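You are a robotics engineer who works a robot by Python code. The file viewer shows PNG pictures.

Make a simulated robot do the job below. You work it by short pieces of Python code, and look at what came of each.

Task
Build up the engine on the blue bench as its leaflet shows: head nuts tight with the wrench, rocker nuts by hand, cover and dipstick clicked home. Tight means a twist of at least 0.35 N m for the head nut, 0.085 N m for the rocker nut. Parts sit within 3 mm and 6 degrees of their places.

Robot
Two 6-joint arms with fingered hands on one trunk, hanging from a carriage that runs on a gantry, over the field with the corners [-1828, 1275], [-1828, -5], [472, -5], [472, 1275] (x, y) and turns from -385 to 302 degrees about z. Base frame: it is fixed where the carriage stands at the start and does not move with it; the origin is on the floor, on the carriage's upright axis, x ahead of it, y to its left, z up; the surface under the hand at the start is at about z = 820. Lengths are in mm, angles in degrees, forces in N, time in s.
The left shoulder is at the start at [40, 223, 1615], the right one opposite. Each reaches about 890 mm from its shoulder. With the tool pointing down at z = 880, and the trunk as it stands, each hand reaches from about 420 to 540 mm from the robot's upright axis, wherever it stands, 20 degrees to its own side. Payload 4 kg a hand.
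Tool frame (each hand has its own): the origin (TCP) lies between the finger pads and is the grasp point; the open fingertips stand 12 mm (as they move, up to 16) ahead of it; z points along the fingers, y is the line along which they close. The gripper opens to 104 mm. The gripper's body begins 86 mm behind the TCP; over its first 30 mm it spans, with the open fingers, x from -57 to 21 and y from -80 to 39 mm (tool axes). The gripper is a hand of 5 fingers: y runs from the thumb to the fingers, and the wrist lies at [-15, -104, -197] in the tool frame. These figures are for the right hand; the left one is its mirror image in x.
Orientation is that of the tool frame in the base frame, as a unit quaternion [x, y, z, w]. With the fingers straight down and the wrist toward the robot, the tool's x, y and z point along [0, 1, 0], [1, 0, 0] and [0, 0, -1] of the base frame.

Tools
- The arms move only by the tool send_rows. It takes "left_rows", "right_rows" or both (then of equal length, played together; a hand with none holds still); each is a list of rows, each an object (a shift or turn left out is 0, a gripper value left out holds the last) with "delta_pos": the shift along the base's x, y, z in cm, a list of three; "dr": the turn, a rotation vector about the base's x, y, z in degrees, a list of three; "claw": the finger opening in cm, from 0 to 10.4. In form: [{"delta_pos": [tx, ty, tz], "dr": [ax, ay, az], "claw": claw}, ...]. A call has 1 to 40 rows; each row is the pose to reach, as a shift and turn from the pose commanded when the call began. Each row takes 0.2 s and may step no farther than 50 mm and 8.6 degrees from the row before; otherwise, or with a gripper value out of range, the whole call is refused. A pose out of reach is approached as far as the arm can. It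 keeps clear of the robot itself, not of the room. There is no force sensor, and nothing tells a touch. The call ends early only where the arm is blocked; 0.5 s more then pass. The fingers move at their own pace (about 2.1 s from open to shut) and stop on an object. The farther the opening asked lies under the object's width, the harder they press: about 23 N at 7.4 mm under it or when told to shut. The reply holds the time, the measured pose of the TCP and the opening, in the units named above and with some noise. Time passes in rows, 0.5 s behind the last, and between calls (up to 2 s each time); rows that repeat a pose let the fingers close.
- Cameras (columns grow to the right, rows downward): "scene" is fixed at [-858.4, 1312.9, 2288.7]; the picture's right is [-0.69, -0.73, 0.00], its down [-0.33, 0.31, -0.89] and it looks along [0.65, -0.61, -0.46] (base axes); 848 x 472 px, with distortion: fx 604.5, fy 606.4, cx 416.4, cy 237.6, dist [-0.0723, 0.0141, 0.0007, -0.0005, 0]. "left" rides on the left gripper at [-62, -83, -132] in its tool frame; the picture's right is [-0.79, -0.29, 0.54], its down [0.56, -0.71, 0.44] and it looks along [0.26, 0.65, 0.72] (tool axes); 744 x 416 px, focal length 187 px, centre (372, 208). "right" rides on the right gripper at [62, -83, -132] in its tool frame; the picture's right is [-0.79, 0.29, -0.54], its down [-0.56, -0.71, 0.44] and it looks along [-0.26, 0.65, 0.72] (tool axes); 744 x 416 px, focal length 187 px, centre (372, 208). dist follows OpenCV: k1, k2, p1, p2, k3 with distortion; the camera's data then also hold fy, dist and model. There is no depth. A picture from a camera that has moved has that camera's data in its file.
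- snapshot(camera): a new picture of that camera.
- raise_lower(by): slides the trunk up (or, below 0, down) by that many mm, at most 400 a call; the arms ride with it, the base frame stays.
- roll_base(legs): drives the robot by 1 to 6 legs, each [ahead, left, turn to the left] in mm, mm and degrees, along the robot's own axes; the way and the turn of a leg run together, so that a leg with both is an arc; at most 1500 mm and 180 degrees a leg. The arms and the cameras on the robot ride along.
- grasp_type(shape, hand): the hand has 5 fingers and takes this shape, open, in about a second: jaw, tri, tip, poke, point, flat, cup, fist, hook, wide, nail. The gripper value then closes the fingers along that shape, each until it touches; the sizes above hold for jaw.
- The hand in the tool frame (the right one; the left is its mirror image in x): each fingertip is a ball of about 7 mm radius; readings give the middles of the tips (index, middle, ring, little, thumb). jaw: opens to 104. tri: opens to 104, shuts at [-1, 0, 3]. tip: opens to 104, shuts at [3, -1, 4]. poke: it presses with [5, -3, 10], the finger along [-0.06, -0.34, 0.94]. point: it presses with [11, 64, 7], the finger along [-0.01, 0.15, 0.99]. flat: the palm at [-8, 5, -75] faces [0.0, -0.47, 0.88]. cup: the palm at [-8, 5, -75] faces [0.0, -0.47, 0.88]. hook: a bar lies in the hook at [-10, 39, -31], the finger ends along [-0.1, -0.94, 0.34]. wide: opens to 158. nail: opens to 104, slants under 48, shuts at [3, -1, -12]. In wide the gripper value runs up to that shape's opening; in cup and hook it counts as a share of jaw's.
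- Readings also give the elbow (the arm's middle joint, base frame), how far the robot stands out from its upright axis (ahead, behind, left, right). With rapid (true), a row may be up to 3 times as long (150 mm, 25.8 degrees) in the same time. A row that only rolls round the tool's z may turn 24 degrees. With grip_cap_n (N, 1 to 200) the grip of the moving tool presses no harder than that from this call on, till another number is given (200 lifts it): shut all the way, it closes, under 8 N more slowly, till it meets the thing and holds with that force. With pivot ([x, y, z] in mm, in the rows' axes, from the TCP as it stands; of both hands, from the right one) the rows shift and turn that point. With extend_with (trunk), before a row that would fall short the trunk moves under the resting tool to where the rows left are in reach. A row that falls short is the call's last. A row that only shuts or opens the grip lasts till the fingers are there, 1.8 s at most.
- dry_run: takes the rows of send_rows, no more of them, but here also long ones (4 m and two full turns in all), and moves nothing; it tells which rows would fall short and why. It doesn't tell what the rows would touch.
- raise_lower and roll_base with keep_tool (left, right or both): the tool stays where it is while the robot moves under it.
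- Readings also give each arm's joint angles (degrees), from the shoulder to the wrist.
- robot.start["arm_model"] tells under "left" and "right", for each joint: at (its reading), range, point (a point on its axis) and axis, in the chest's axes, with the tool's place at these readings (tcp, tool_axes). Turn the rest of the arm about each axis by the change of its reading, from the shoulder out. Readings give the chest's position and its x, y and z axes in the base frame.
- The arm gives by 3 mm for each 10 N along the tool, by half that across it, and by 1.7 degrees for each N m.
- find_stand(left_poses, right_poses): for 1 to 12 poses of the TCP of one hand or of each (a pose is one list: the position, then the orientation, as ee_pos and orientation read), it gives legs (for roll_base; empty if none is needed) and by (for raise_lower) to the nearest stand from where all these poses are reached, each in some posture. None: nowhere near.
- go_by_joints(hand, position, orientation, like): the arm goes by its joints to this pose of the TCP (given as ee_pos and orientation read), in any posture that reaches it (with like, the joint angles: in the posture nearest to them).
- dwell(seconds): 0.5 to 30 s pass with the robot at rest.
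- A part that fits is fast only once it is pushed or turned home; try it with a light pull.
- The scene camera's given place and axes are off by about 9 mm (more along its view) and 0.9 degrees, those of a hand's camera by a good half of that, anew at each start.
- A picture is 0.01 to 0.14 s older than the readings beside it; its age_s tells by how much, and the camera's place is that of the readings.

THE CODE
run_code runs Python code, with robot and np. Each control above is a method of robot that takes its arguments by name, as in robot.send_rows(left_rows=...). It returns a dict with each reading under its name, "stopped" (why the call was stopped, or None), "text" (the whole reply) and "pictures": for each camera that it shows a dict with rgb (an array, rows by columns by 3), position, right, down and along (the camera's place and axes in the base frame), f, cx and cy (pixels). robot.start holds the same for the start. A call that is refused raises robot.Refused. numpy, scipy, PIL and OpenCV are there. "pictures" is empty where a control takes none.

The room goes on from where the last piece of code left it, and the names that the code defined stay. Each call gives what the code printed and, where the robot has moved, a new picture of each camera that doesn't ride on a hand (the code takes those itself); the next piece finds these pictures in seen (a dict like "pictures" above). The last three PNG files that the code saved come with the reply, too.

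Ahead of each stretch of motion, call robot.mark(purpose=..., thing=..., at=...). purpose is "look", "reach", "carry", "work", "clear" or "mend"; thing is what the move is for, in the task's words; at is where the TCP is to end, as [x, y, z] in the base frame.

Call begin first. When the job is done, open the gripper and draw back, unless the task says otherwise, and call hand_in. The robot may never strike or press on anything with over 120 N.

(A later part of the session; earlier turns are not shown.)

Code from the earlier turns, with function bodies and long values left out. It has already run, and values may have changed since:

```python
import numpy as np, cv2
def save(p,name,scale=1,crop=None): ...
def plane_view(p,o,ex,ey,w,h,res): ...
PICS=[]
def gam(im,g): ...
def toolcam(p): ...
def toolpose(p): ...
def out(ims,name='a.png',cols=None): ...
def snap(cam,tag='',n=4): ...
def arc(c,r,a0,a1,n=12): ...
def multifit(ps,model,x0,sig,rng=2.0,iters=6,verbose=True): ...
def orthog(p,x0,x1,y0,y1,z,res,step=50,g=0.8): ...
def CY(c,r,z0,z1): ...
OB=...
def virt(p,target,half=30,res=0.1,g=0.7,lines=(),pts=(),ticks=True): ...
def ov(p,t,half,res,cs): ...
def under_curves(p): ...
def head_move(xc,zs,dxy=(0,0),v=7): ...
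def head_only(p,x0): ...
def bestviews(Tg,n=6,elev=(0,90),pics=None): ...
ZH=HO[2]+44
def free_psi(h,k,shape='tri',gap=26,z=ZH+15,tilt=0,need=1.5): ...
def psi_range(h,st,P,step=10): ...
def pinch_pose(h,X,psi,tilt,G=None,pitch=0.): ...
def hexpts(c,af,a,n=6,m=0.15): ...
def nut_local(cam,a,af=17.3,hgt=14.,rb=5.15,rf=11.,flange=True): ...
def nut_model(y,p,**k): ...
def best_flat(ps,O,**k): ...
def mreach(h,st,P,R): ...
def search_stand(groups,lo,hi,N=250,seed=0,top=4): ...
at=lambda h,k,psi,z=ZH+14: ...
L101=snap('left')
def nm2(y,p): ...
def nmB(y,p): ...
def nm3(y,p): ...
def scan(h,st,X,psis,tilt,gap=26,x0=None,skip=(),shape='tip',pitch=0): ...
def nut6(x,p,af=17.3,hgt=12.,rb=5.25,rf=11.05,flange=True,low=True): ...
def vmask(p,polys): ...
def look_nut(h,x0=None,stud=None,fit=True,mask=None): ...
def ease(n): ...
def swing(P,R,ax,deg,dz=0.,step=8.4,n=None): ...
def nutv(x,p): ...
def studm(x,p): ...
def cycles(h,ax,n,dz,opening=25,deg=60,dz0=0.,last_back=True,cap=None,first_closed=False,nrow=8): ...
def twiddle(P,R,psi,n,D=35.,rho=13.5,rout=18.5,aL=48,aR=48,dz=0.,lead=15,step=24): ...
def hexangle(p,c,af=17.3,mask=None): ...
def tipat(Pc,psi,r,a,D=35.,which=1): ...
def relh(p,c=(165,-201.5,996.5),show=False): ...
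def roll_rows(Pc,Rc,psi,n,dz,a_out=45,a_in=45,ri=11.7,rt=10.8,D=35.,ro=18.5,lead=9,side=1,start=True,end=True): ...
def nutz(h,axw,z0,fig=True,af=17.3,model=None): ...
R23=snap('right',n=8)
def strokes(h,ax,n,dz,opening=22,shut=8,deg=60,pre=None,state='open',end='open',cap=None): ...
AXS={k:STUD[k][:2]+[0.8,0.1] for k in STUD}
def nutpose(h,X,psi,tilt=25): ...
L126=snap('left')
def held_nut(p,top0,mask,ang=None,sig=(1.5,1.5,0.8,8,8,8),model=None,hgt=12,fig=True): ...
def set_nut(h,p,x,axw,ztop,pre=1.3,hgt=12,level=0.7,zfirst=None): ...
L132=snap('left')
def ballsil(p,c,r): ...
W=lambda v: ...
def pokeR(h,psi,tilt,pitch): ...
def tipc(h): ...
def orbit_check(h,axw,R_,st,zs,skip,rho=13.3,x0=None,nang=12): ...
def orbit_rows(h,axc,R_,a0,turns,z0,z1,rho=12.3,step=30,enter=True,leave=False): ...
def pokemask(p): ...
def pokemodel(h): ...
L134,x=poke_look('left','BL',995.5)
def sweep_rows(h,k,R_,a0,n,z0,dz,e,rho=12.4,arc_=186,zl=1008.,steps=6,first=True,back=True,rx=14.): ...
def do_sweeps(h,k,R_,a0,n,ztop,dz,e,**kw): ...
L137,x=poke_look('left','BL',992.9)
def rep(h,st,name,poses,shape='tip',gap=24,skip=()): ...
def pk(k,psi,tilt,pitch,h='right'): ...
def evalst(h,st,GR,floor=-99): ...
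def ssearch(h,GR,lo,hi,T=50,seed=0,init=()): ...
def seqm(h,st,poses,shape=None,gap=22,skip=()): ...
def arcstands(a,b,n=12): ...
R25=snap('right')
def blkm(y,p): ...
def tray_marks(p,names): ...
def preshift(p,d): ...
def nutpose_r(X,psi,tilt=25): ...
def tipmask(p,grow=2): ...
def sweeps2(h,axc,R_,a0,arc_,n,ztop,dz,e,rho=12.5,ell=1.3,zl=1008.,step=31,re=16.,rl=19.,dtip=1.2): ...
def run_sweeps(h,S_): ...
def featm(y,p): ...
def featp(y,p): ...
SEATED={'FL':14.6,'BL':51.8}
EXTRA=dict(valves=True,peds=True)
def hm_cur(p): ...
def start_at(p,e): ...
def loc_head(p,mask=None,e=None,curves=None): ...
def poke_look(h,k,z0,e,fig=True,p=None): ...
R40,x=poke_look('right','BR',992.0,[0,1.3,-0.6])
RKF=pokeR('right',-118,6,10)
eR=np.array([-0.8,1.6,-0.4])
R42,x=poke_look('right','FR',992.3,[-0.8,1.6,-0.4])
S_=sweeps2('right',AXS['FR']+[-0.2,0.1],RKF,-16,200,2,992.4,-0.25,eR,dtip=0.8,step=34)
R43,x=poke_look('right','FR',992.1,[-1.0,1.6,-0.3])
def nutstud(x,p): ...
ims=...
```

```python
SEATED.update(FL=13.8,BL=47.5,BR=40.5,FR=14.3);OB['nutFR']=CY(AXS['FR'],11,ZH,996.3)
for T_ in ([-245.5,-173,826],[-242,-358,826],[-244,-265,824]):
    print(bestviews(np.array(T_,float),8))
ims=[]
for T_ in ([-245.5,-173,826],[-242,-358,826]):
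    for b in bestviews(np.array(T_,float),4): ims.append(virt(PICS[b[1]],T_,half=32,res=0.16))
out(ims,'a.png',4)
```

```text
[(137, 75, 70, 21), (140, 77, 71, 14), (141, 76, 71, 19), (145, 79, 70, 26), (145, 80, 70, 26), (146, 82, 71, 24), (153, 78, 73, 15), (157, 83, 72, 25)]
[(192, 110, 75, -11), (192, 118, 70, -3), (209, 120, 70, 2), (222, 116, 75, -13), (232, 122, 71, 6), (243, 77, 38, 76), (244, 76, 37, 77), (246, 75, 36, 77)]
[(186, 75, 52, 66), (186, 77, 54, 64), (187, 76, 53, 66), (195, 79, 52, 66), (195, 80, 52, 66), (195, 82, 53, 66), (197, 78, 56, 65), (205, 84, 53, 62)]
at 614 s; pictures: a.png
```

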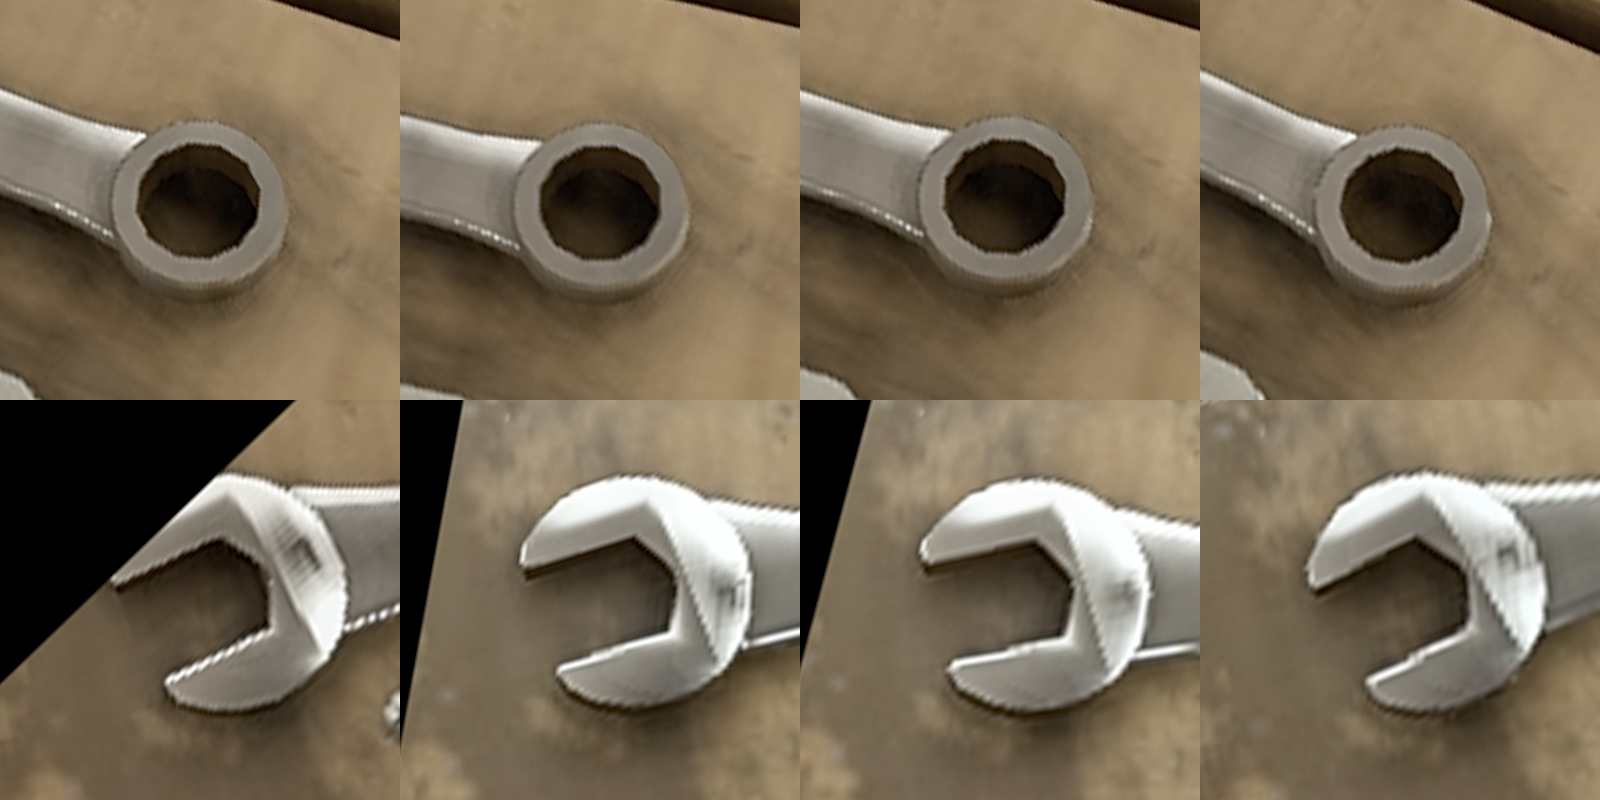

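```python
def ringm(y,p):
    c=np.array(y[:3]);az=np.degrees(np.arctan2(*(p['position']-c)[[1,0]]))
    return [(arc(c,y[3],0,360,36),0),(arc(c,y[4],-50,230,30),0)]
ids=[75,77,79,83,L134['id'],L137['id'],R23['id']]
pp=[PICS[i] for i in ids]
for q in pp: q['mask']=None
yr=multifit(pp[:4]+pp[4:6],ringm,[-245.5,-173,830,9.7,14],[2,2,3,0.5,0.5],rng=1.5)
out([ov(q,yr[:3],25,0.125,ringm(yr,q)) for q in pp],'a.png',4)
out([virt(L137,[-244,-265,825],half=125,res=0.16)[600:960],virt(L132,[-244,-300,825],half=125,res=0.16)[400:1100]],'b.png',1)
```

```text
fit [-244.17 -172.81  829.46    9.61   13.37] sd [0.06 0.04 0.17 0.03 0.03] med [ 0.18  0.25  0.48  0.37  0.35 -1.  ]
at 614 s; pictures: a.png, b.png
```

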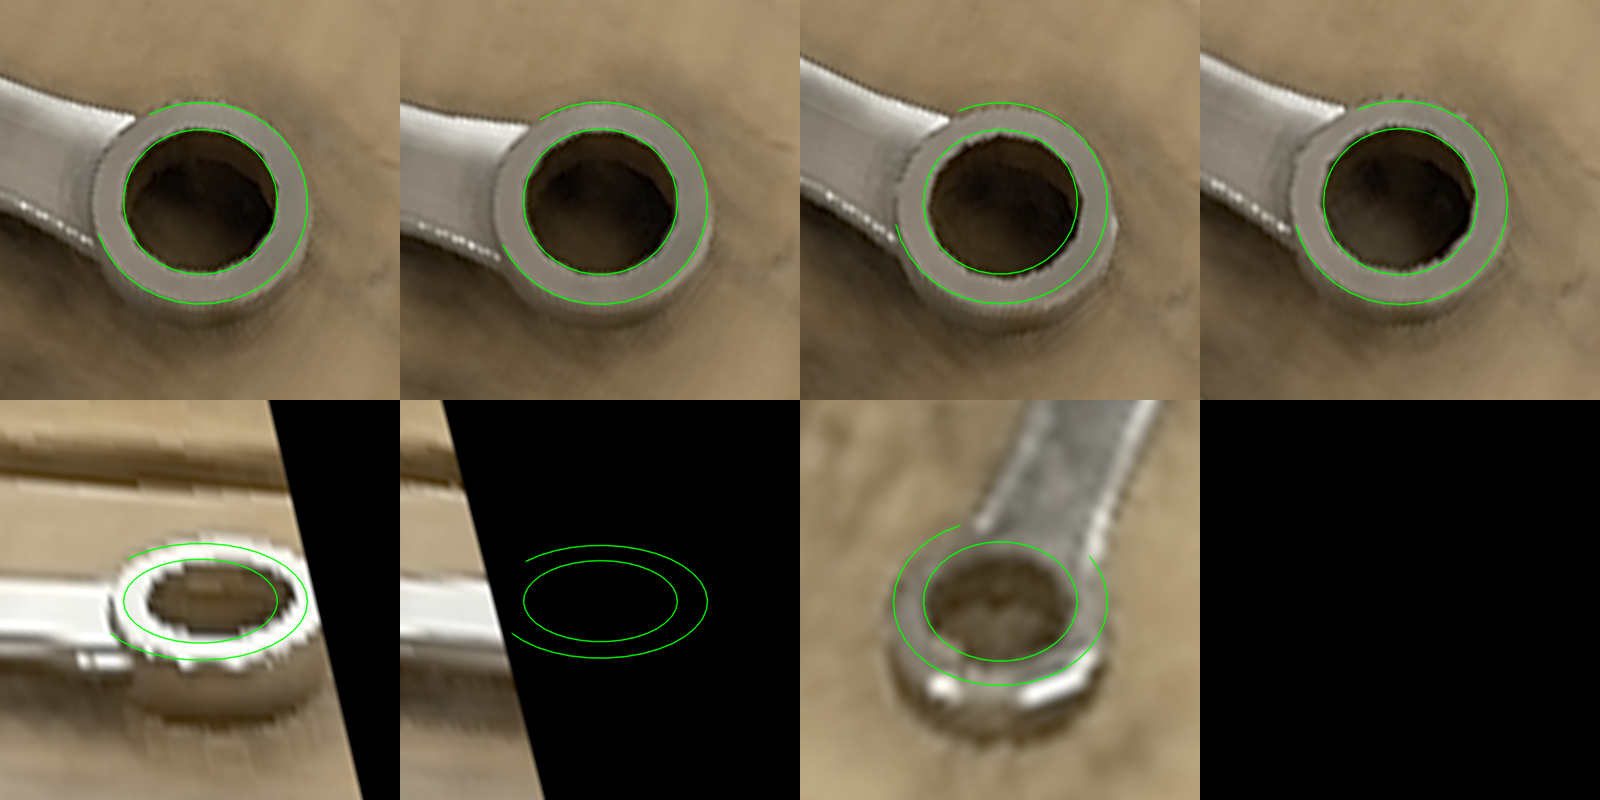

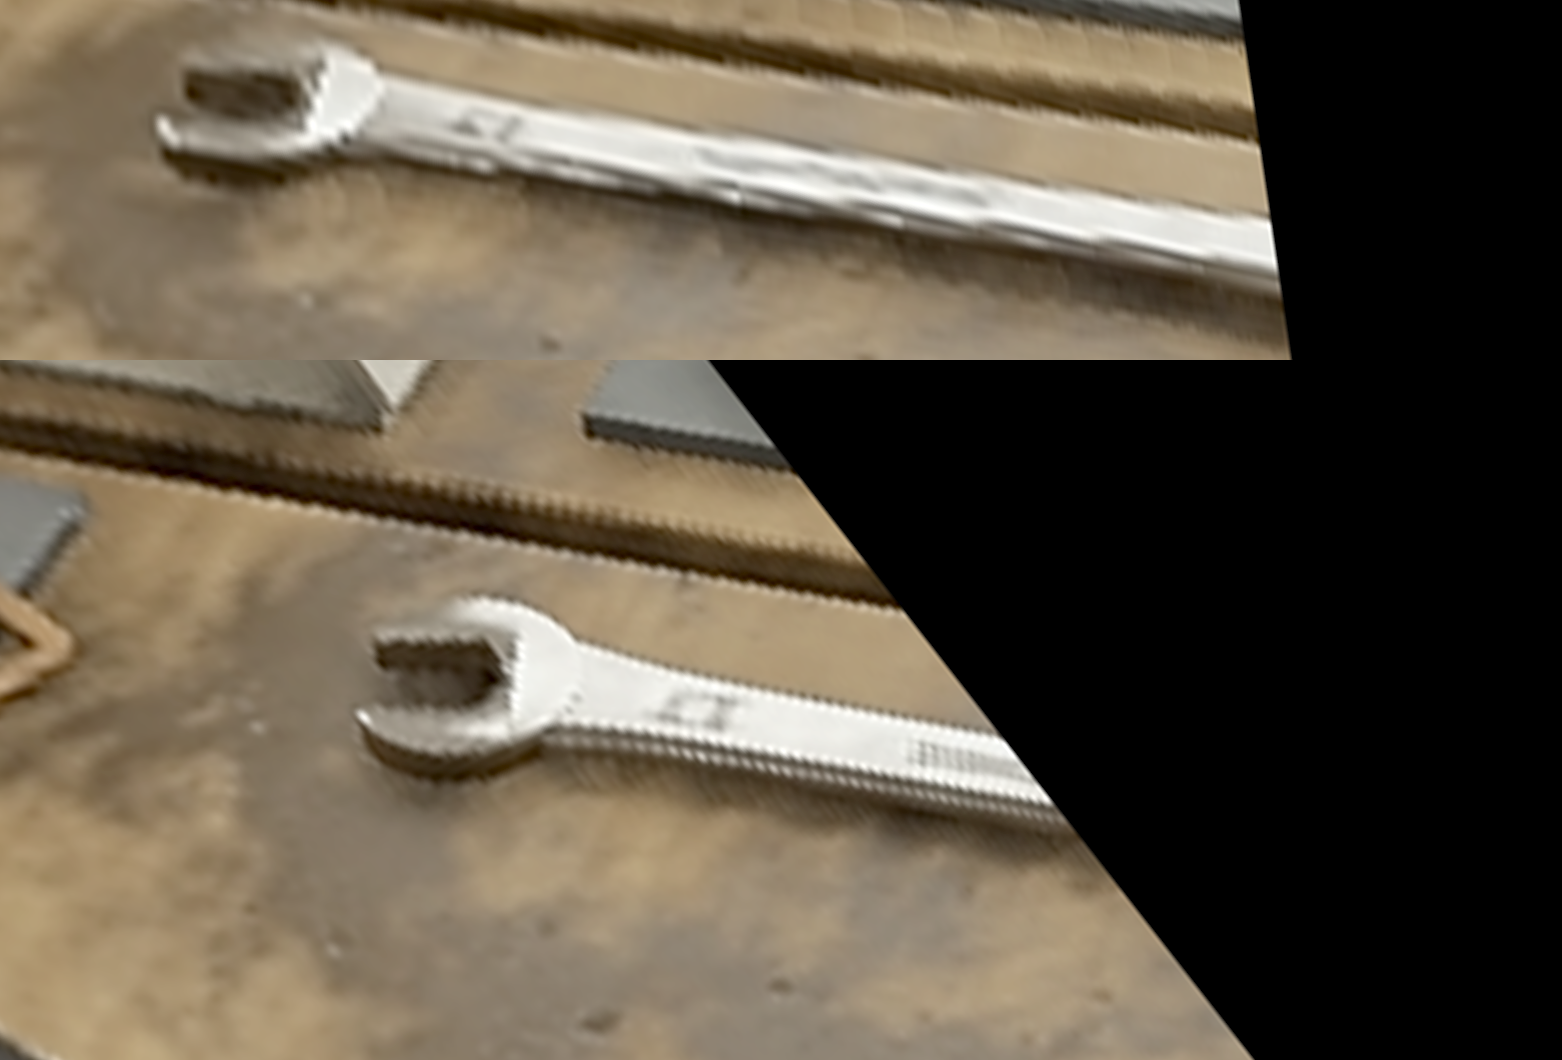

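```python
ims=[orthog(PICS[i],-270,-215,-385,-325,827,0.1,step=10) for i in (118,120,110)]
out(ims,'a.png',3)
out([np.ascontiguousarray(np.rot90(orthog(PICS[i],-275,-215,-385,-150,826.5,0.16,step=20))) for i in (118,75)],'b.png',1)
```

```text
at 614 s; pictures: a.png, b.png
```

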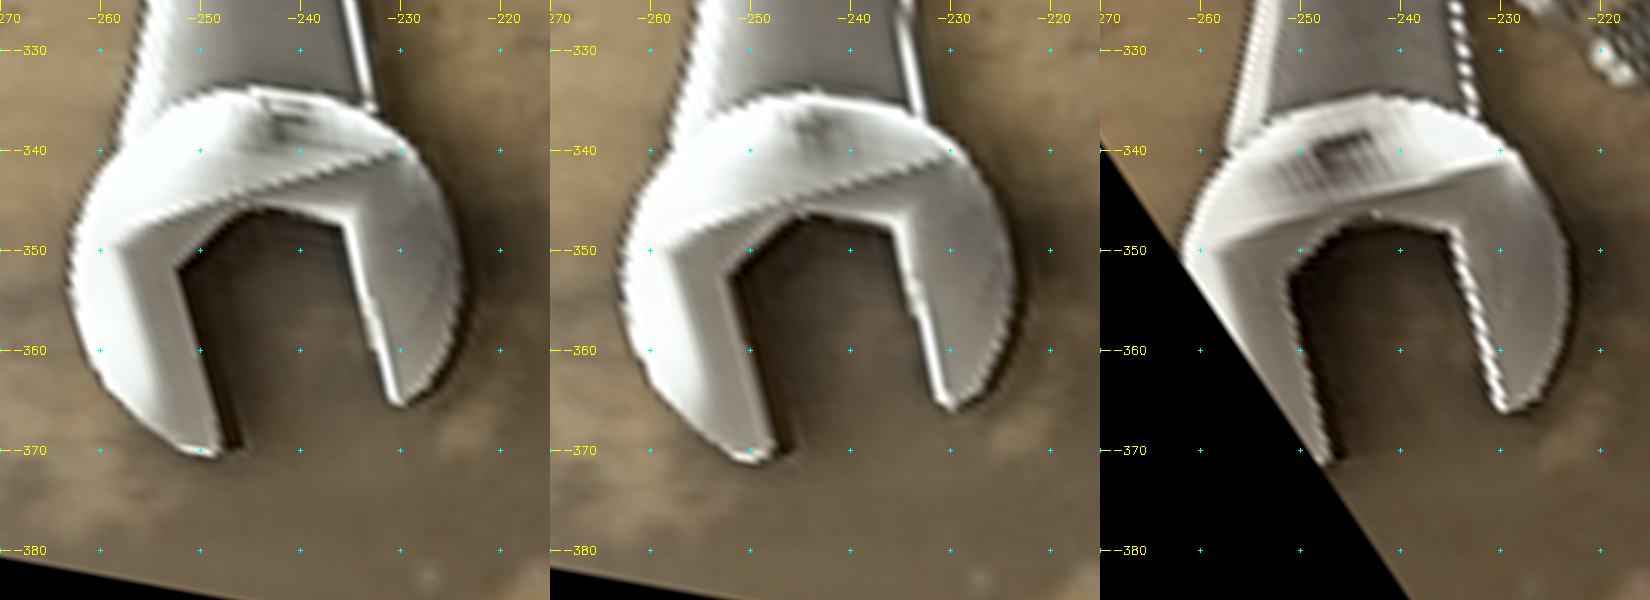

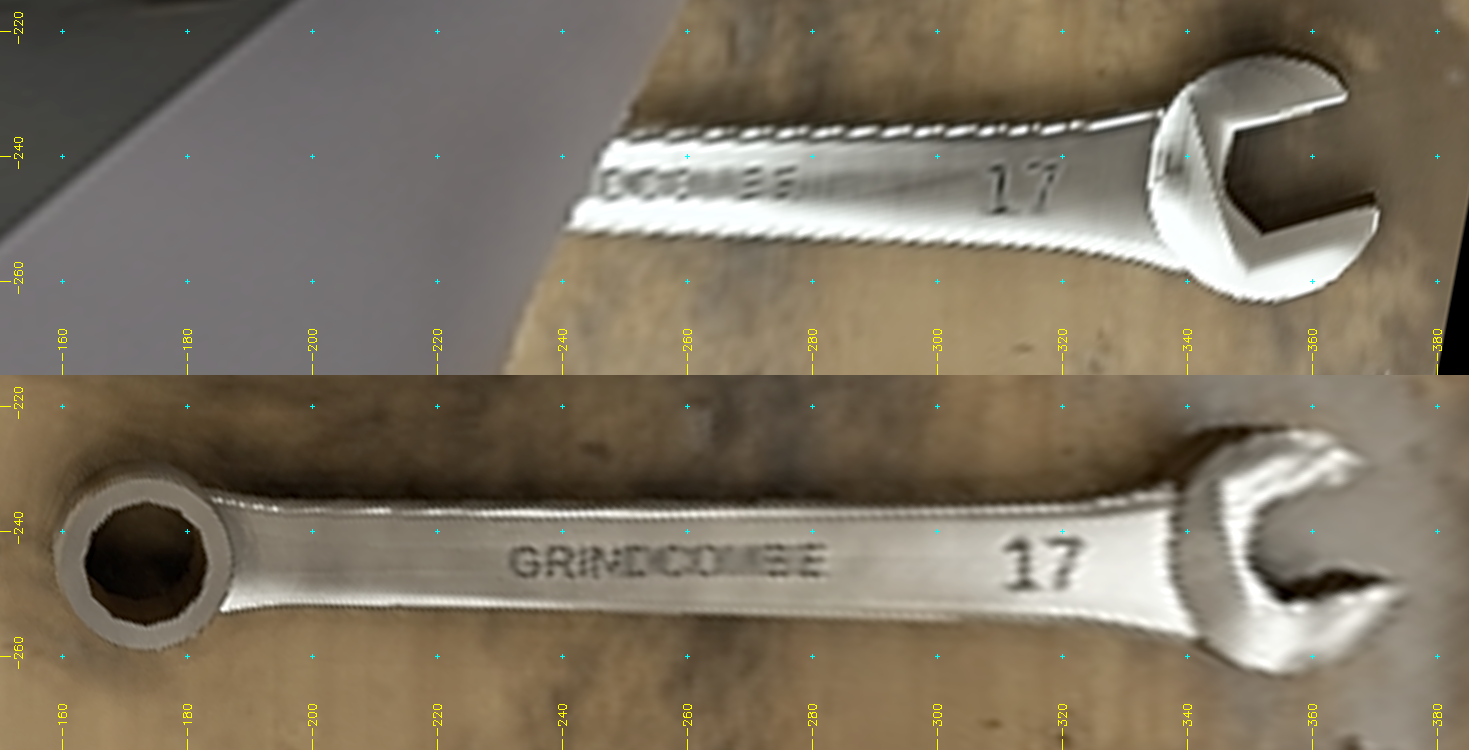

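```python
nl=[q for q in PICS if 'tips' in q and q['tips'][0][2]<-6 and q['tips'][4][2]<-6 and q['tips'][4][2]>-20]
for q in nl: print(q['id'],q['cam'],q['t'],q['tips'][[0,4]].tolist(),q['tips'][1].tolist(),q['meas'][0])
sel=nl[::max(1,len(nl)//6)][:6]
out([virt(q,toolpose(q)[0]+toolpose(q)[1]@[0,0,-10],half=40,res=0.16) for q in sel],'a.png',3)
```

```text
60 left 109.1 [[-8.3, 27.2, -12.0], [-1.0, -29.2, -13.3]] [9.7, -3.8, -47.2] [ 115.2 -445.9  856.3]
61 left 110.8 [[-7.9, 27.0, -12.9], [-0.1, -28.3, -14.0]] [9.7, -3.8, -47.2] [ 113.6 -444.1  820.4]
62 left 111.9 [[-6.8, 16.7, -11.8], [-0.2, -26.3, -13.4]] [9.7, -3.8, -47.2] [ 115.4 -444.3  820.9]
63 left 113.9 [[-6.8, 15.5, -11.8], [0.3, -22.1, -13.3]] [10.2, -4.6, -52.6] [ 113.5 -430.9  834.5]
64 left 115.3 [[-6.8, 15.5, -11.8], [0.3, -22.1, -13.3]] [10.2, -4.6, -52.6] [ 113.3 -430.2  901.3]
65 left 122.0 [[-7.3, 15.5, -12.2], [-1.6, -21.1, -12.9]] [10.2, -4.6, -52.6] [  66.9 -247.1  998. ]
66 left 122.0 [[-7.3, 15.5, -12.2], [-1.6, -21.1, -12.9]] [10.2, -4.6, -52.6] [  66.9 -247.1  998. ]
68 left 123.9 [[-7.0, 14.0, -12.2], [-0.8, -20.8, -12.8]] [10.2, -4.6, -52.6] [  66.5 -246.4  976.9]
69 left 125.2 [[-6.1, 15.5, -12.2], [-0.8, -20.8, -12.8]] [10.2, -4.6, -52.6] [  67.2 -246.3  972.8]
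70 left 125.2 [[-6.1, 15.5, -12.2], [-0.8, -20.8, -12.8]] [10.2, -4.6, -52.6] [  67.2 -246.3  972.8]
71 left 126.0 [[-6.1, 15.5, -12.2], [-0.8, -20.8, -12.8]] [10.2, -4.6, -52.6] [  67.2 -246.3  972.8]
72 left 126.9 [[-7.4, 25.7, -11.7], [-0.1, -28.6, -13.2]] [10.0, -4.2, -46.3] [  67.2 -246.4  973.1]
73 left 135.4 [[-14.3, 84.5, -15.9], [-0.7, -83.5, -14.1]] [10.5, 82.0, -14.4] [-129.  -232.3  986.9]
74 left 136.9 [[-13.0, 74.7, -8.0], [0.5, -76.6, -7.2]] [9.5, 75.1, -6.7] [-130.6 -233.4  880.3]
75 left 138.4 [[-13.0, 74.7, -8.0], [-0.6, -78.6, -9.3]] [9.5, 75.1, -6.7] [-130.5 -233.3  845.6]
76 left 139.5 [[-13.1, 78.8, -10.3], [-0.3, -80.5, -10.8]] [9.8, 80.7, -10.0] [-132.9 -227.7  842.6]
at 614 s; pictures: a.png
```

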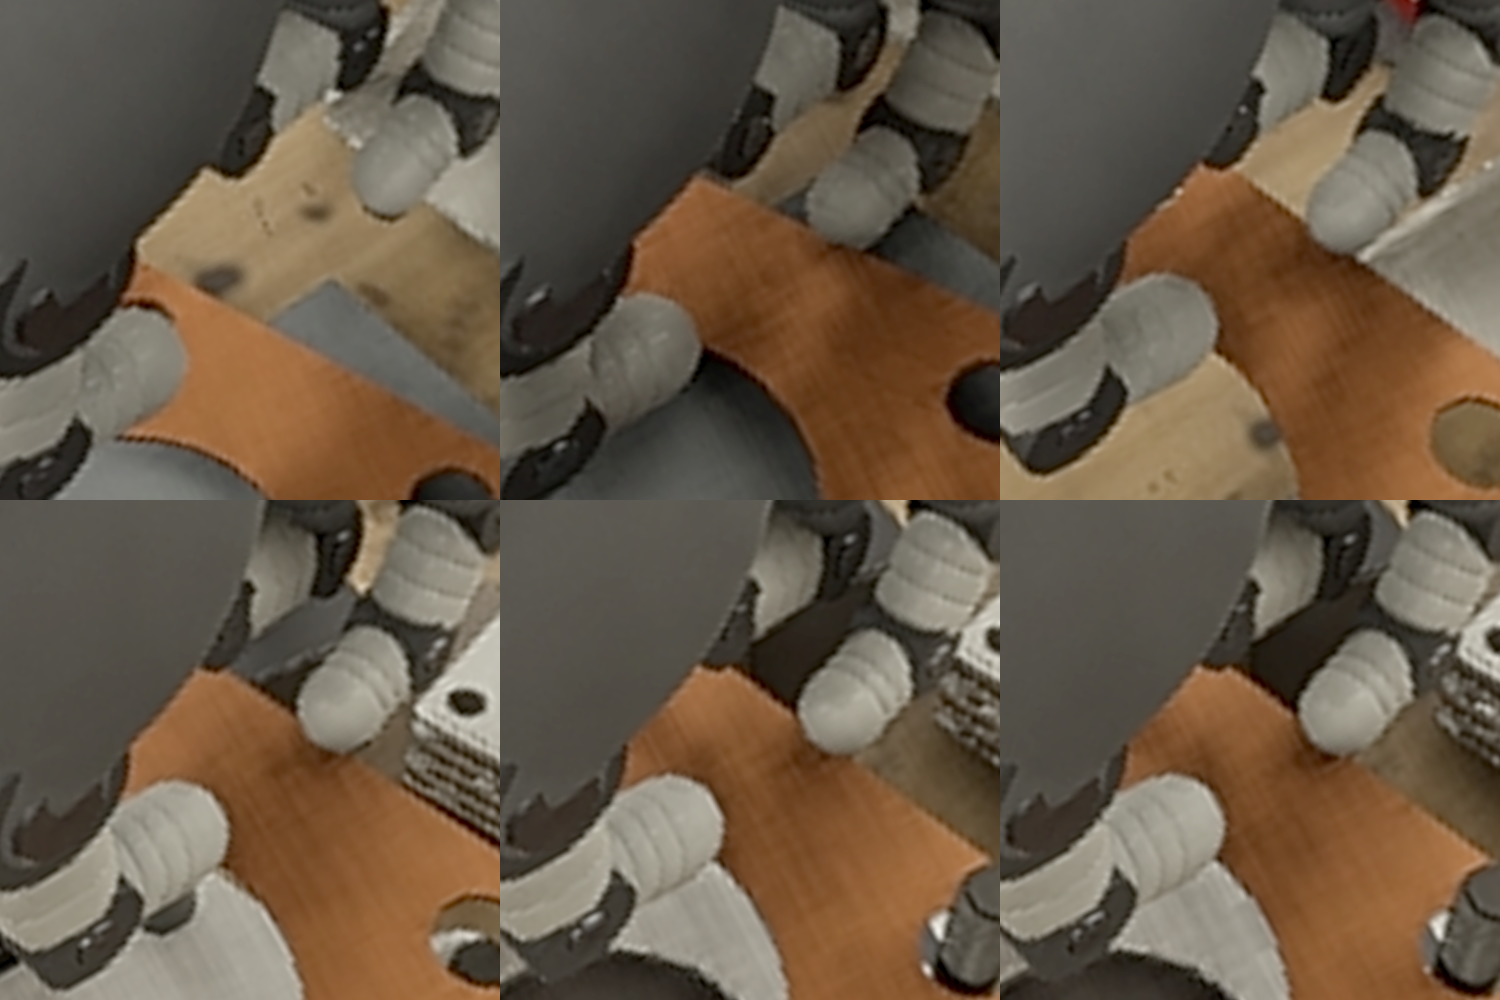

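```python
print(OB)
print(SEATED,AXS,EXTRA)
p=snap('scene');save(p,'a.png',2)
```

```text
{'table': ('b', array([-345. , -357. ,  760.5]), array([955. , 243. ,  60.5]), array([[1., 0., 0.],
       [0., 1., 0.],
       [0., 0., 1.]])), 'plate': ('b', array([ 116. , -250.5,  823.5]), array([104. ,  82.5,   3.5]), array([[1., 0., 0.],
       [0., 1., 0.],
       [0., 0., 1.]])), 'block': ('b', array([ 116. , -250.5,  877. ]), array([66. , 67.5, 57. ]), array([[1., 0., 0.],
       [0., 1., 0.],
       [0., 0., 1.]])), 'shaft': ('b', array([ 116. , -166.5,  860. ]), array([16. , 16.5, 20. ]), array([[1., 0., 0.],
       [0., 1., 0.],
       [0., 0., 1.]])), 'tube': ('c', array([  29.4, -214.3,  869.5]), array([12. , 49.5]), None), 'cover': ('b', array([ -70.3, -362.5,  853.5]), array([41.5, 32. , 33.5]), array([[ 0.3, -0.9,  0. ],
       [ 0.9,  0.3,  0. ],
       [ 0. ,  0. ,  1. ]])), 'holder': ('b', array([ 342.5, -167.5,  834. ]), array([82.5, 20.5, 14. ]), array([[1., 0., 0.],
       [0., 1., 0.],
       [0., 0., 1.]])), 'rods': ('b', array([ 369. , -166.5,  858.5]), array([32. ,  4.5, 38.5]), array([[1., 0., 0.],
       [0., 1., 0.],
       [0., 0., 1.]])), 'tray': ('b', array([ 422.5, -251.5,  822. ]), array([167.5, 108.5,   2. ]), array([[1., 0., 0.],
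       [0., 1., 0.],
       [0., 0., 1.]])), 'backtray': ('b', array([ -62.5, -508.5,  822.2]), array([212.5,  81.5,   2.2]), array([[1., 0., 0.],
       [0., 1., 0.],
       [0., 0., 1.]])), 'leaf': ('b', array([ 394. , -473.9,  955. ]), array([212.,   4., 154.]), array([[ 1. ,  0. ,  0. ],
       [ 0. ,  0.9, -0.5],
       [ 0. ,  0.5,  0.9]])), 'leafback': ('b', array([ 394. , -572.5,  952.5]), array([210. ,  27.5, 132.5]), array([[1., 0., 0.],
       [0., 1., 0.],
       [0., 0., 1.]])), 'leaf2': ('b', array([-520., -472.,  955.]), array([215.,  12., 156.]), array([[ 1. ,  0. ,  0. ],
       [ 0. ,  0.9, -0.5],
       [ 0. ,  0.5,  0.9]])), 'bed': ('b', array([-400., -795.,  845.]), array([1100.,  105.,  245.]), array([[1., 0., 0.],
       [0., 1., 0.],
       [0., 0., 1.]])), 'studFL': ('c', array([ 164.1, -201.4,  965. ]), array([ 4.7, 31. ]), None), 'studFR': ('c', array([  68.1, -201.4,  965. ]), array([ 4.7, 31. ]), None), 'studBL': ('c', array([ 164.1, -273.4,  965. ]), array([ 4.7, 31. ]), None), 'studBR': ('c', array([  68.1, -273.4,  965. ]), array([ 4.7, 31. ]), None), 'rails': ('b', array([ -61.5, -508.5,  827.5]), array([206.5,  17.5,   7.5]), array([[1., 0., 0.],
       [0., 1., 0.],
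       [0., 0., 1.]])), 'guide': ('b', array([  40., -543.,  831.]), array([26., 23., 11.]), array([[1., 0., 0.],
       [0., 1., 0.],
       [0., 0., 1.]])), 'knob': ('c', array([ -70.3, -362.5,  896. ]), array([13.5,  9. ]), None), 'head': ('b', array([ 116.1, -249.4,  957.7]), array([62., 63., 22.]), array([[1., 0., 0.],
       [0., 1., 0.],
       [0., 0., 1.]])), 'plat': ('b', array([ 116.1, -266.4,  982.7]), array([28. , 37.5,  3. ]), array([[1., 0., 0.],
       [0., 1., 0.],
       [0., 0., 1.]])), 'valveL': ('c', array([ 133.1, -240.7,  998.7]), array([ 9., 13.]), None), 'pedL': ('c', array([ 133.1, -268.6, 1000.2]), array([ 6.8, 14.5]), None), 'rstudL': ('c', array([ 133.1, -268.6, 1029.2]), array([ 4. , 14.5]), None), 'valveR': ('c', array([  99.1, -240.7,  998.7]), array([ 9., 13.]), None), 'pedR': ('c', array([  99.1, -268.6, 1000.2]), array([ 6.8, 14.5]), None), 'rstudR': ('c', array([  99.1, -268.6, 1029.2]), array([ 4. , 14.5]), None), 'plug': ('c', array([ 116.1, -204.4, 1002.7]), array([ 5.5, 23. ]), None), 'blk1': ('c', array([ 422.9, -280.6,  832. ]), array([8.5, 9. ]), None), 'blk2': ('c', array([ 284.6, -202. ,  832. ]), array([8.5, 9. ]), None), 'rk1': ('b', array([ 349.5, -257.4,  831. ]), array([36., 11.,  8.]), array([[1., 0., 0.],
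       [0., 1., 0.],
       [0., 0., 1.]])), 'rk2': ('b', array([ 276. , -327.4,  831. ]), array([11., 36.,  8.]), array([[1., 0., 0.],
       [0., 1., 0.],
       [0., 0., 1.]])), 'dip': ('b', array([ 370., -190.,  830.]), array([50., 12.,  8.]), array([[1., 0., 0.],
       [0., 1., 0.],
       [0., 0., 1.]])), 'nutFL': ('c', array([ 164.9, -201.3,  988. ]), array([11. ,  8.3]), None), 'nutBL': ('c', array([ 164.9, -273.3,  988. ]), array([11. ,  8.3]), None), 'nutFR': ('c', array([  68.9, -201.3,  988. ]), array([11. ,  8.3]), None), 'nutBR': ('c', array([  68.9, -273.3,  988. ]), array([11. ,  8.3]), None)}
{'FL': 13.8, 'BL': 47.5, 'BR': 40.5, 'FR': 14.3} {'FL': array([ 164.9, -201.3]), 'FR': array([  68.9, -201.3]), 'BL': array([ 164.9, -273.3]), 'BR': array([  68.9, -273.3])} {'valves': True, 'peds': True}
at 614 s; pictures: a.png
```

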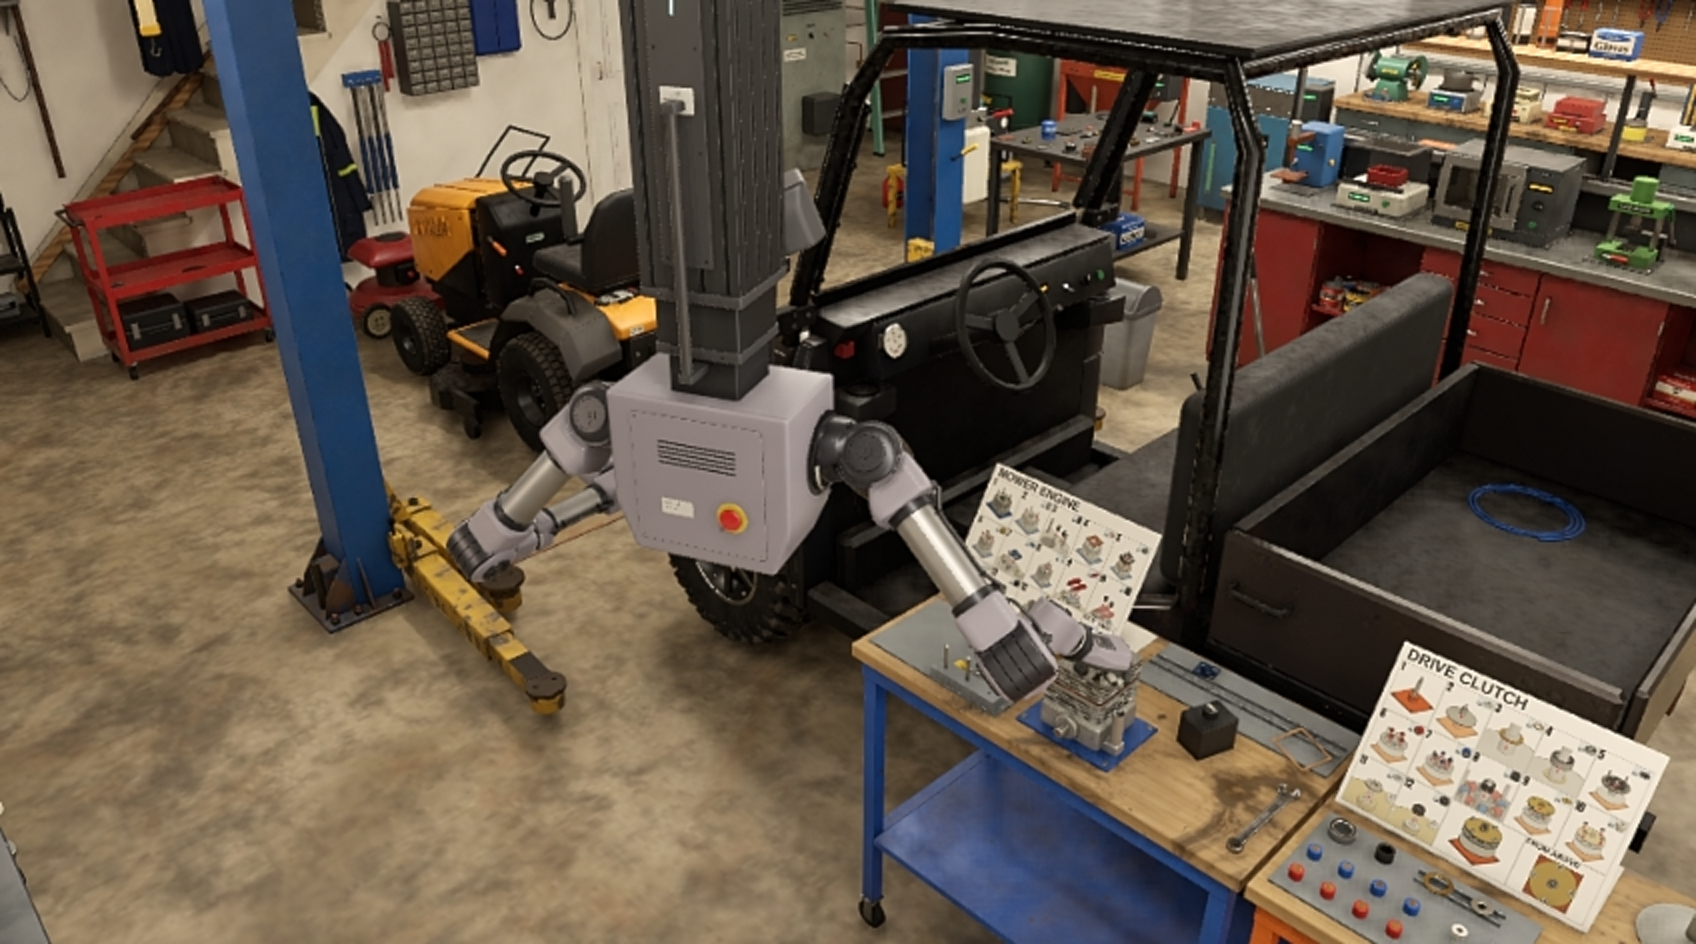

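```python
def PI(i): return [p for p in PICS if p.get('id')==i][0]
print([p.get('id') for p in PICS][-10:])
def leafview(p,res=0.3):
    ez=np.array([0,-0.58,1]);ez/=np.linalg.norm(ez)
    o=np.array([604,-398.4-0.58*(1085-830),1085])
    return gam(plane_view(p,o,[-1,0,0],-ez,420,300,res),0.9)
for i,n in zip(['R25','L101','L126'],['a.png','b.png','c.png']):
    try: out([leafview(PI(i))],n)
    except Exception as e: print(i,e)
```

```text
[192, 193, 194, 195, 196, 197, 198, 199, 200, 201]
R25 list index out of range
L101 list index out of range
L126 list index out of range
at 614 s; pictures: none, as the robot has not moved
```

```python
for i,n in zip([R25,L101,L126],['a.png','b.png','c.png']):
    out([leafview(i)],n)
```

```text
at 614 s; pictures: a.png, b.png, c.png
```

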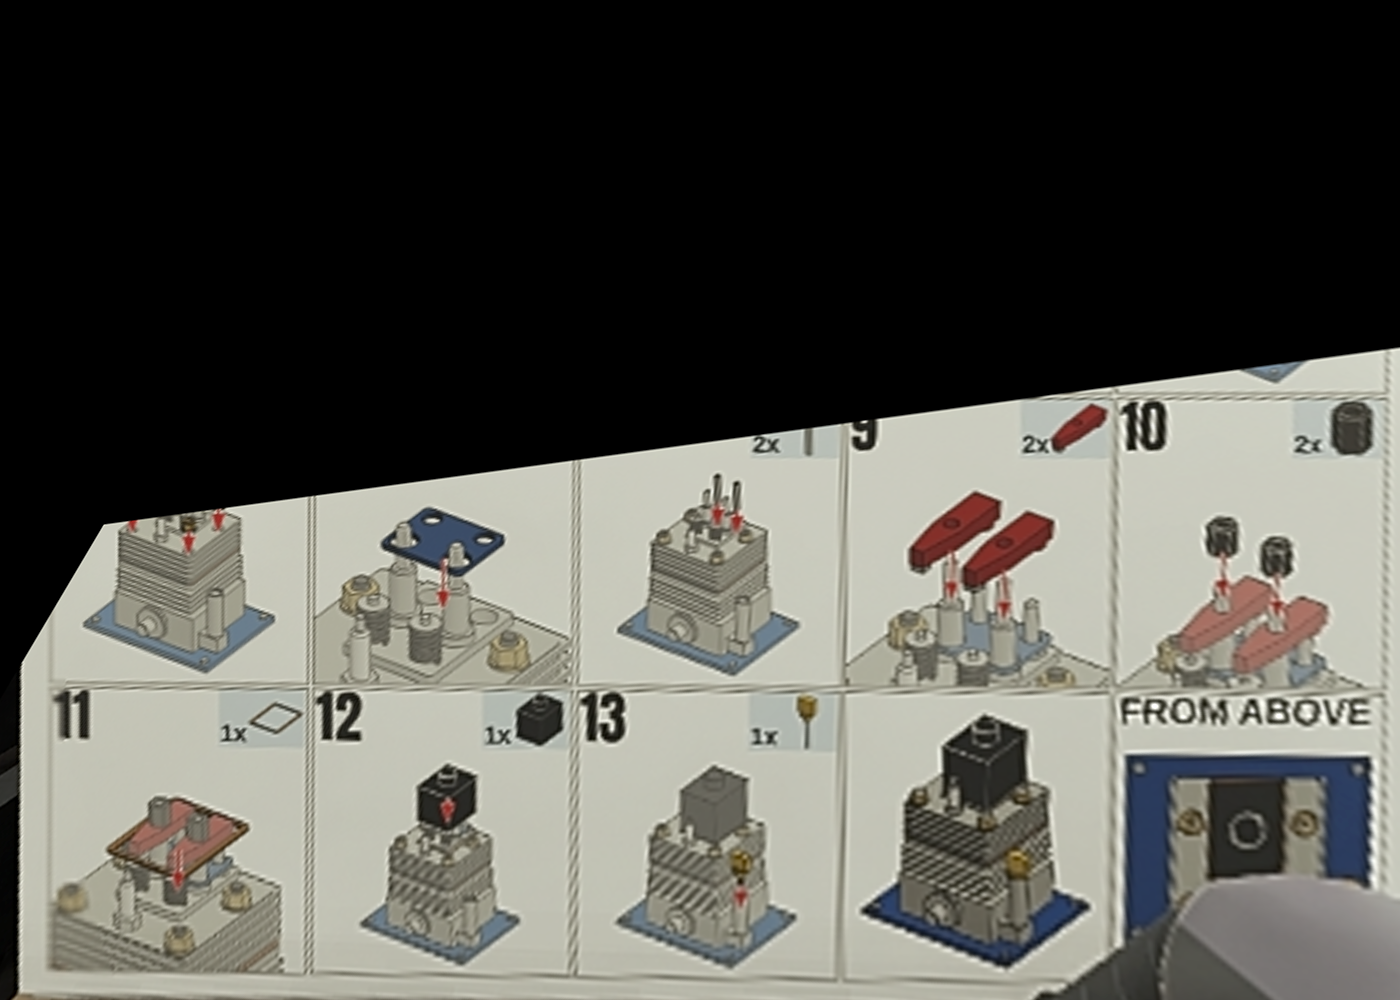

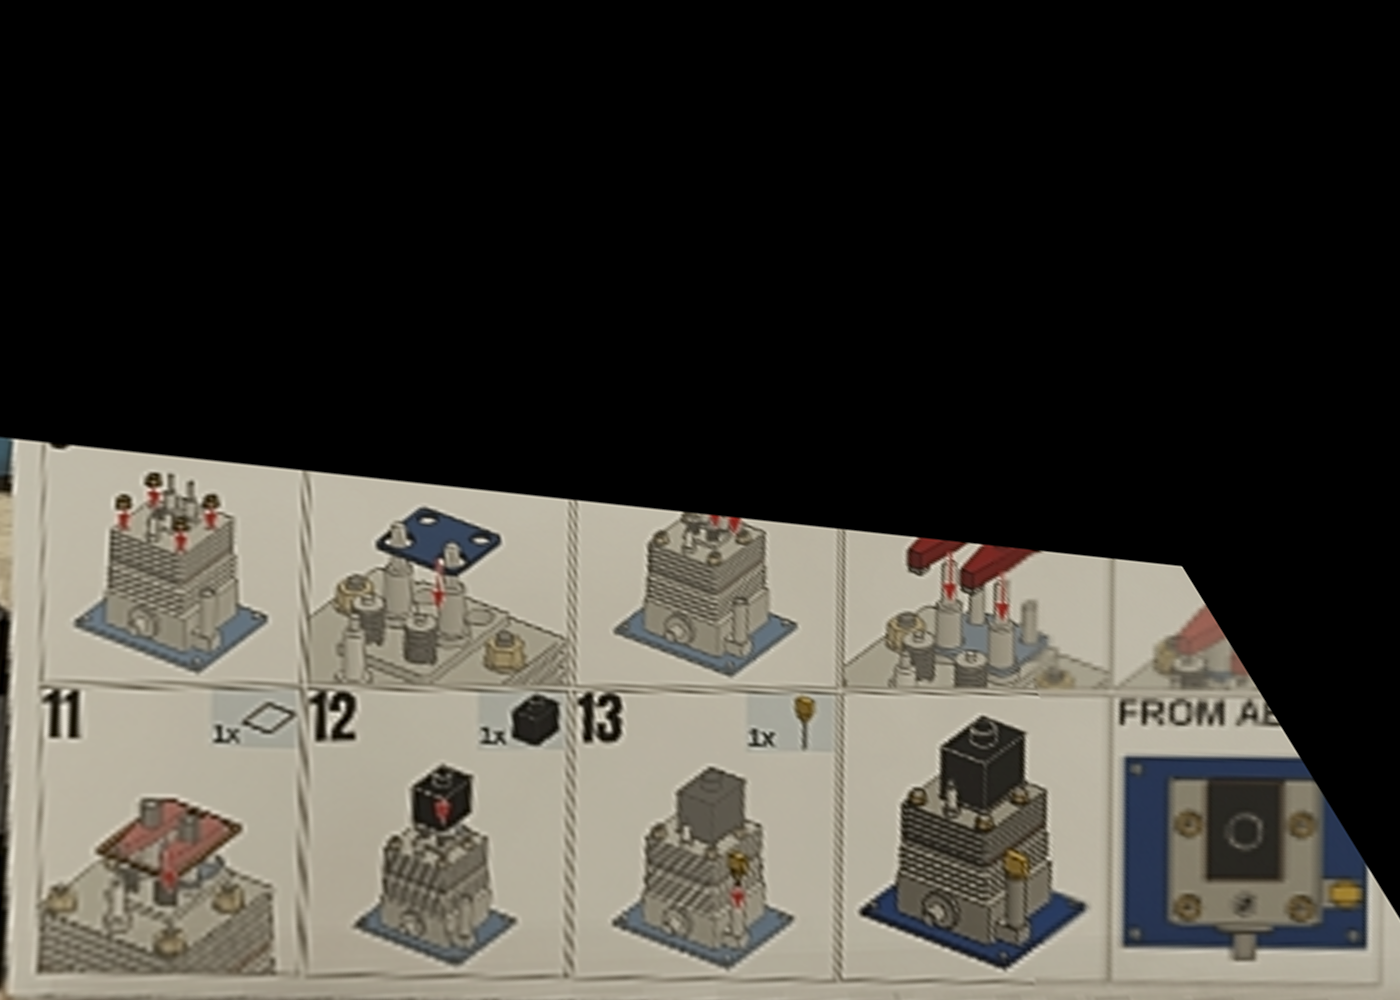

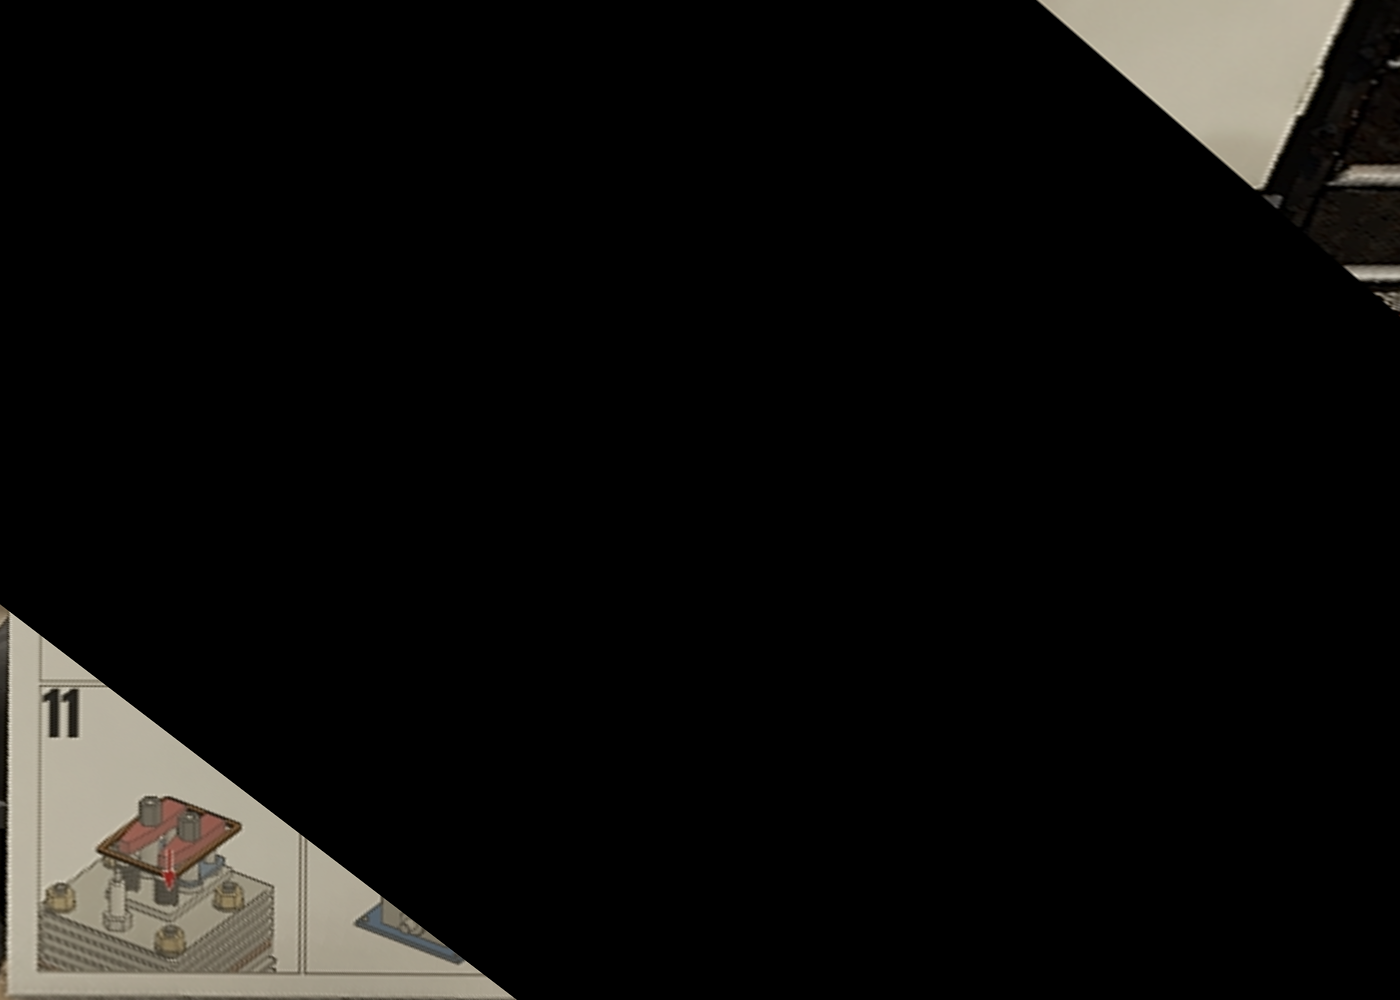

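```python
for p in PICS:
    if 56<=p.get('id',0)<=76 and p['cam']!='scene':
        print(p['id'],p['cam'],p.get('tag'),np.round(p['cmd'][0],1),np.round(p['meas'][0],1),np.array(p['tips'])[[0,1,4]].tolist(),p.get('gap'))
print(PICS[60].keys())
```

```text
56 left  [ 116.6 -473.9  837. ] [ 116.9 -474.   838.6] [[-8.5, 29.9, 3.9], [9.8, 19.7, 4.0], [0.9, -26.3, 3.0]] None
57 left  [ 116.6 -473.1  838.8] [ 116.9 -473.8  840. ] [[-7.5, 22.5, 3.3], [9.9, 16.8, 3.6], [-0.1, -19.8, 1.6]] None
58 left  [ 115.6 -462.1  840. ] [ 116.8 -462.1  840.1] [[-6.8, 20.5, 3.4], [10.4, 14.7, 3.6], [-0.8, -13.1, 0.7]] None
59 left  [ 101.6 -454.1  878. ] [ 103.1 -453.8  877.4] [[-10.9, 57.4, 3.0], [10.4, -3.5, -43.6], [-0.3, -59.2, 1.5]] None
60 left  [ 114.2 -447.3  858. ] [ 115.2 -445.9  856.3] [[-8.3, 27.2, -12.0], [9.7, -3.8, -47.2], [-1.0, -29.2, -13.3]] None
61 left  [ 113.2 -442.4  818.5] [ 113.6 -444.1  820.4] [[-7.9, 27.0, -12.9], [9.7, -3.8, -47.2], [-0.1, -28.3, -14.0]] None
62 left  [ 113.2 -442.4  818.5] [ 115.4 -444.3  820.9] [[-6.8, 16.7, -11.8], [9.7, -3.8, -47.2], [-0.2, -26.3, -13.4]] None
63 left  [ 112.2 -431.4  834.5] [ 113.5 -430.9  834.5] [[-6.8, 15.5, -11.8], [10.2, -4.6, -52.6], [0.3, -22.1, -13.3]] None
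64 left  [ 113.3 -430.2  901.3] [ 113.3 -430.2  901.3] [[-6.8, 15.5, -11.8], [10.2, -4.6, -52.6], [0.3, -22.1, -13.3]] None
65 left  [  67.4 -247.1  997.2] [  66.9 -247.1  998. ] [[-7.3, 15.5, -12.2], [10.2, -4.6, -52.6], [-1.6, -21.1, -12.9]] None
66 left  [  67.4 -247.1  997.2] [  66.9 -247.1  998. ] [[-7.3, 15.5, -12.2], [10.2, -4.6, -52.6], [-1.6, -21.1, -12.9]] None
68 left  [  67.3 -245.4  976.3] [  66.5 -246.4  976.9] [[-7.0, 14.0, -12.2], [10.2, -4.6, -52.6], [-0.8, -20.8, -12.8]] None
69 left  [  67.7 -246.4  970.8] [  67.2 -246.3  972.8] [[-6.1, 15.5, -12.2], [10.2, -4.6, -52.6], [-0.8, -20.8, -12.8]] None
70 left  [  67.7 -246.4  970.8] [  67.2 -246.3  972.8] [[-6.1, 15.5, -12.2], [10.2, -4.6, -52.6], [-0.8, -20.8, -12.8]] None
71 left  [  67.7 -246.4  970.8] [  67.2 -246.3  972.8] [[-6.1, 15.5, -12.2], [10.2, -4.6, -52.6], [-0.8, -20.8, -12.8]] None
72 left  [  67.7 -246.4  972. ] [  67.2 -246.4  973.1] [[-7.4, 25.7, -11.7], [10.0, -4.2, -46.3], [-0.1, -28.6, -13.2]] None
73 left  [-128.9 -232.4  987.3] [-129.  -232.3  986.9] [[-14.3, 84.5, -15.9], [10.5, 82.0, -14.4], [-0.7, -83.5, -14.1]] None
74 left  [-131.1 -234.9  882. ] [-130.6 -233.4  880.3] [[-13.0, 74.7, -8.0], [9.5, 75.1, -6.7], [0.5, -76.6, -7.2]] None
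75 left  [-131.1 -232.1  845.5] [-130.5 -233.3  845.6] [[-13.0, 74.7, -8.0], [9.5, 75.1, -6.7], [-0.6, -78.6, -9.3]] None
76 left  [-131.1 -226.6  844. ] [-132.9 -227.7  842.6] [[-13.1, 78.8, -10.3], [9.8, 80.7, -10.0], [-0.3, -80.5, -10.8]] None
dict_keys(['position', 'right', 'down', 'along', 'f', 'cx', 'cy', 'age_s', 'rgb', 'cam', 'tag', 't', 'meas', 'cmd', 'tips', 'q', 'stand', 'nomR', 'nomP', 'd', 'id', 'mask', 'V'])
at 614 s; pictures: none, as the robot has not moved
```

```python
ims=[]
for i in (60,61,63,65):
    p=PICS[i];q=toolcam(p)
    ims.append(virt(q,np.array([-3,-2,-10.]),half=45,res=0.15,pts=list(p['tips'][[0,4]])))
out(ims,'a.png',2)
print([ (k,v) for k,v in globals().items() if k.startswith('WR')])
```

```text
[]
at 614 s; pictures: a.png
```

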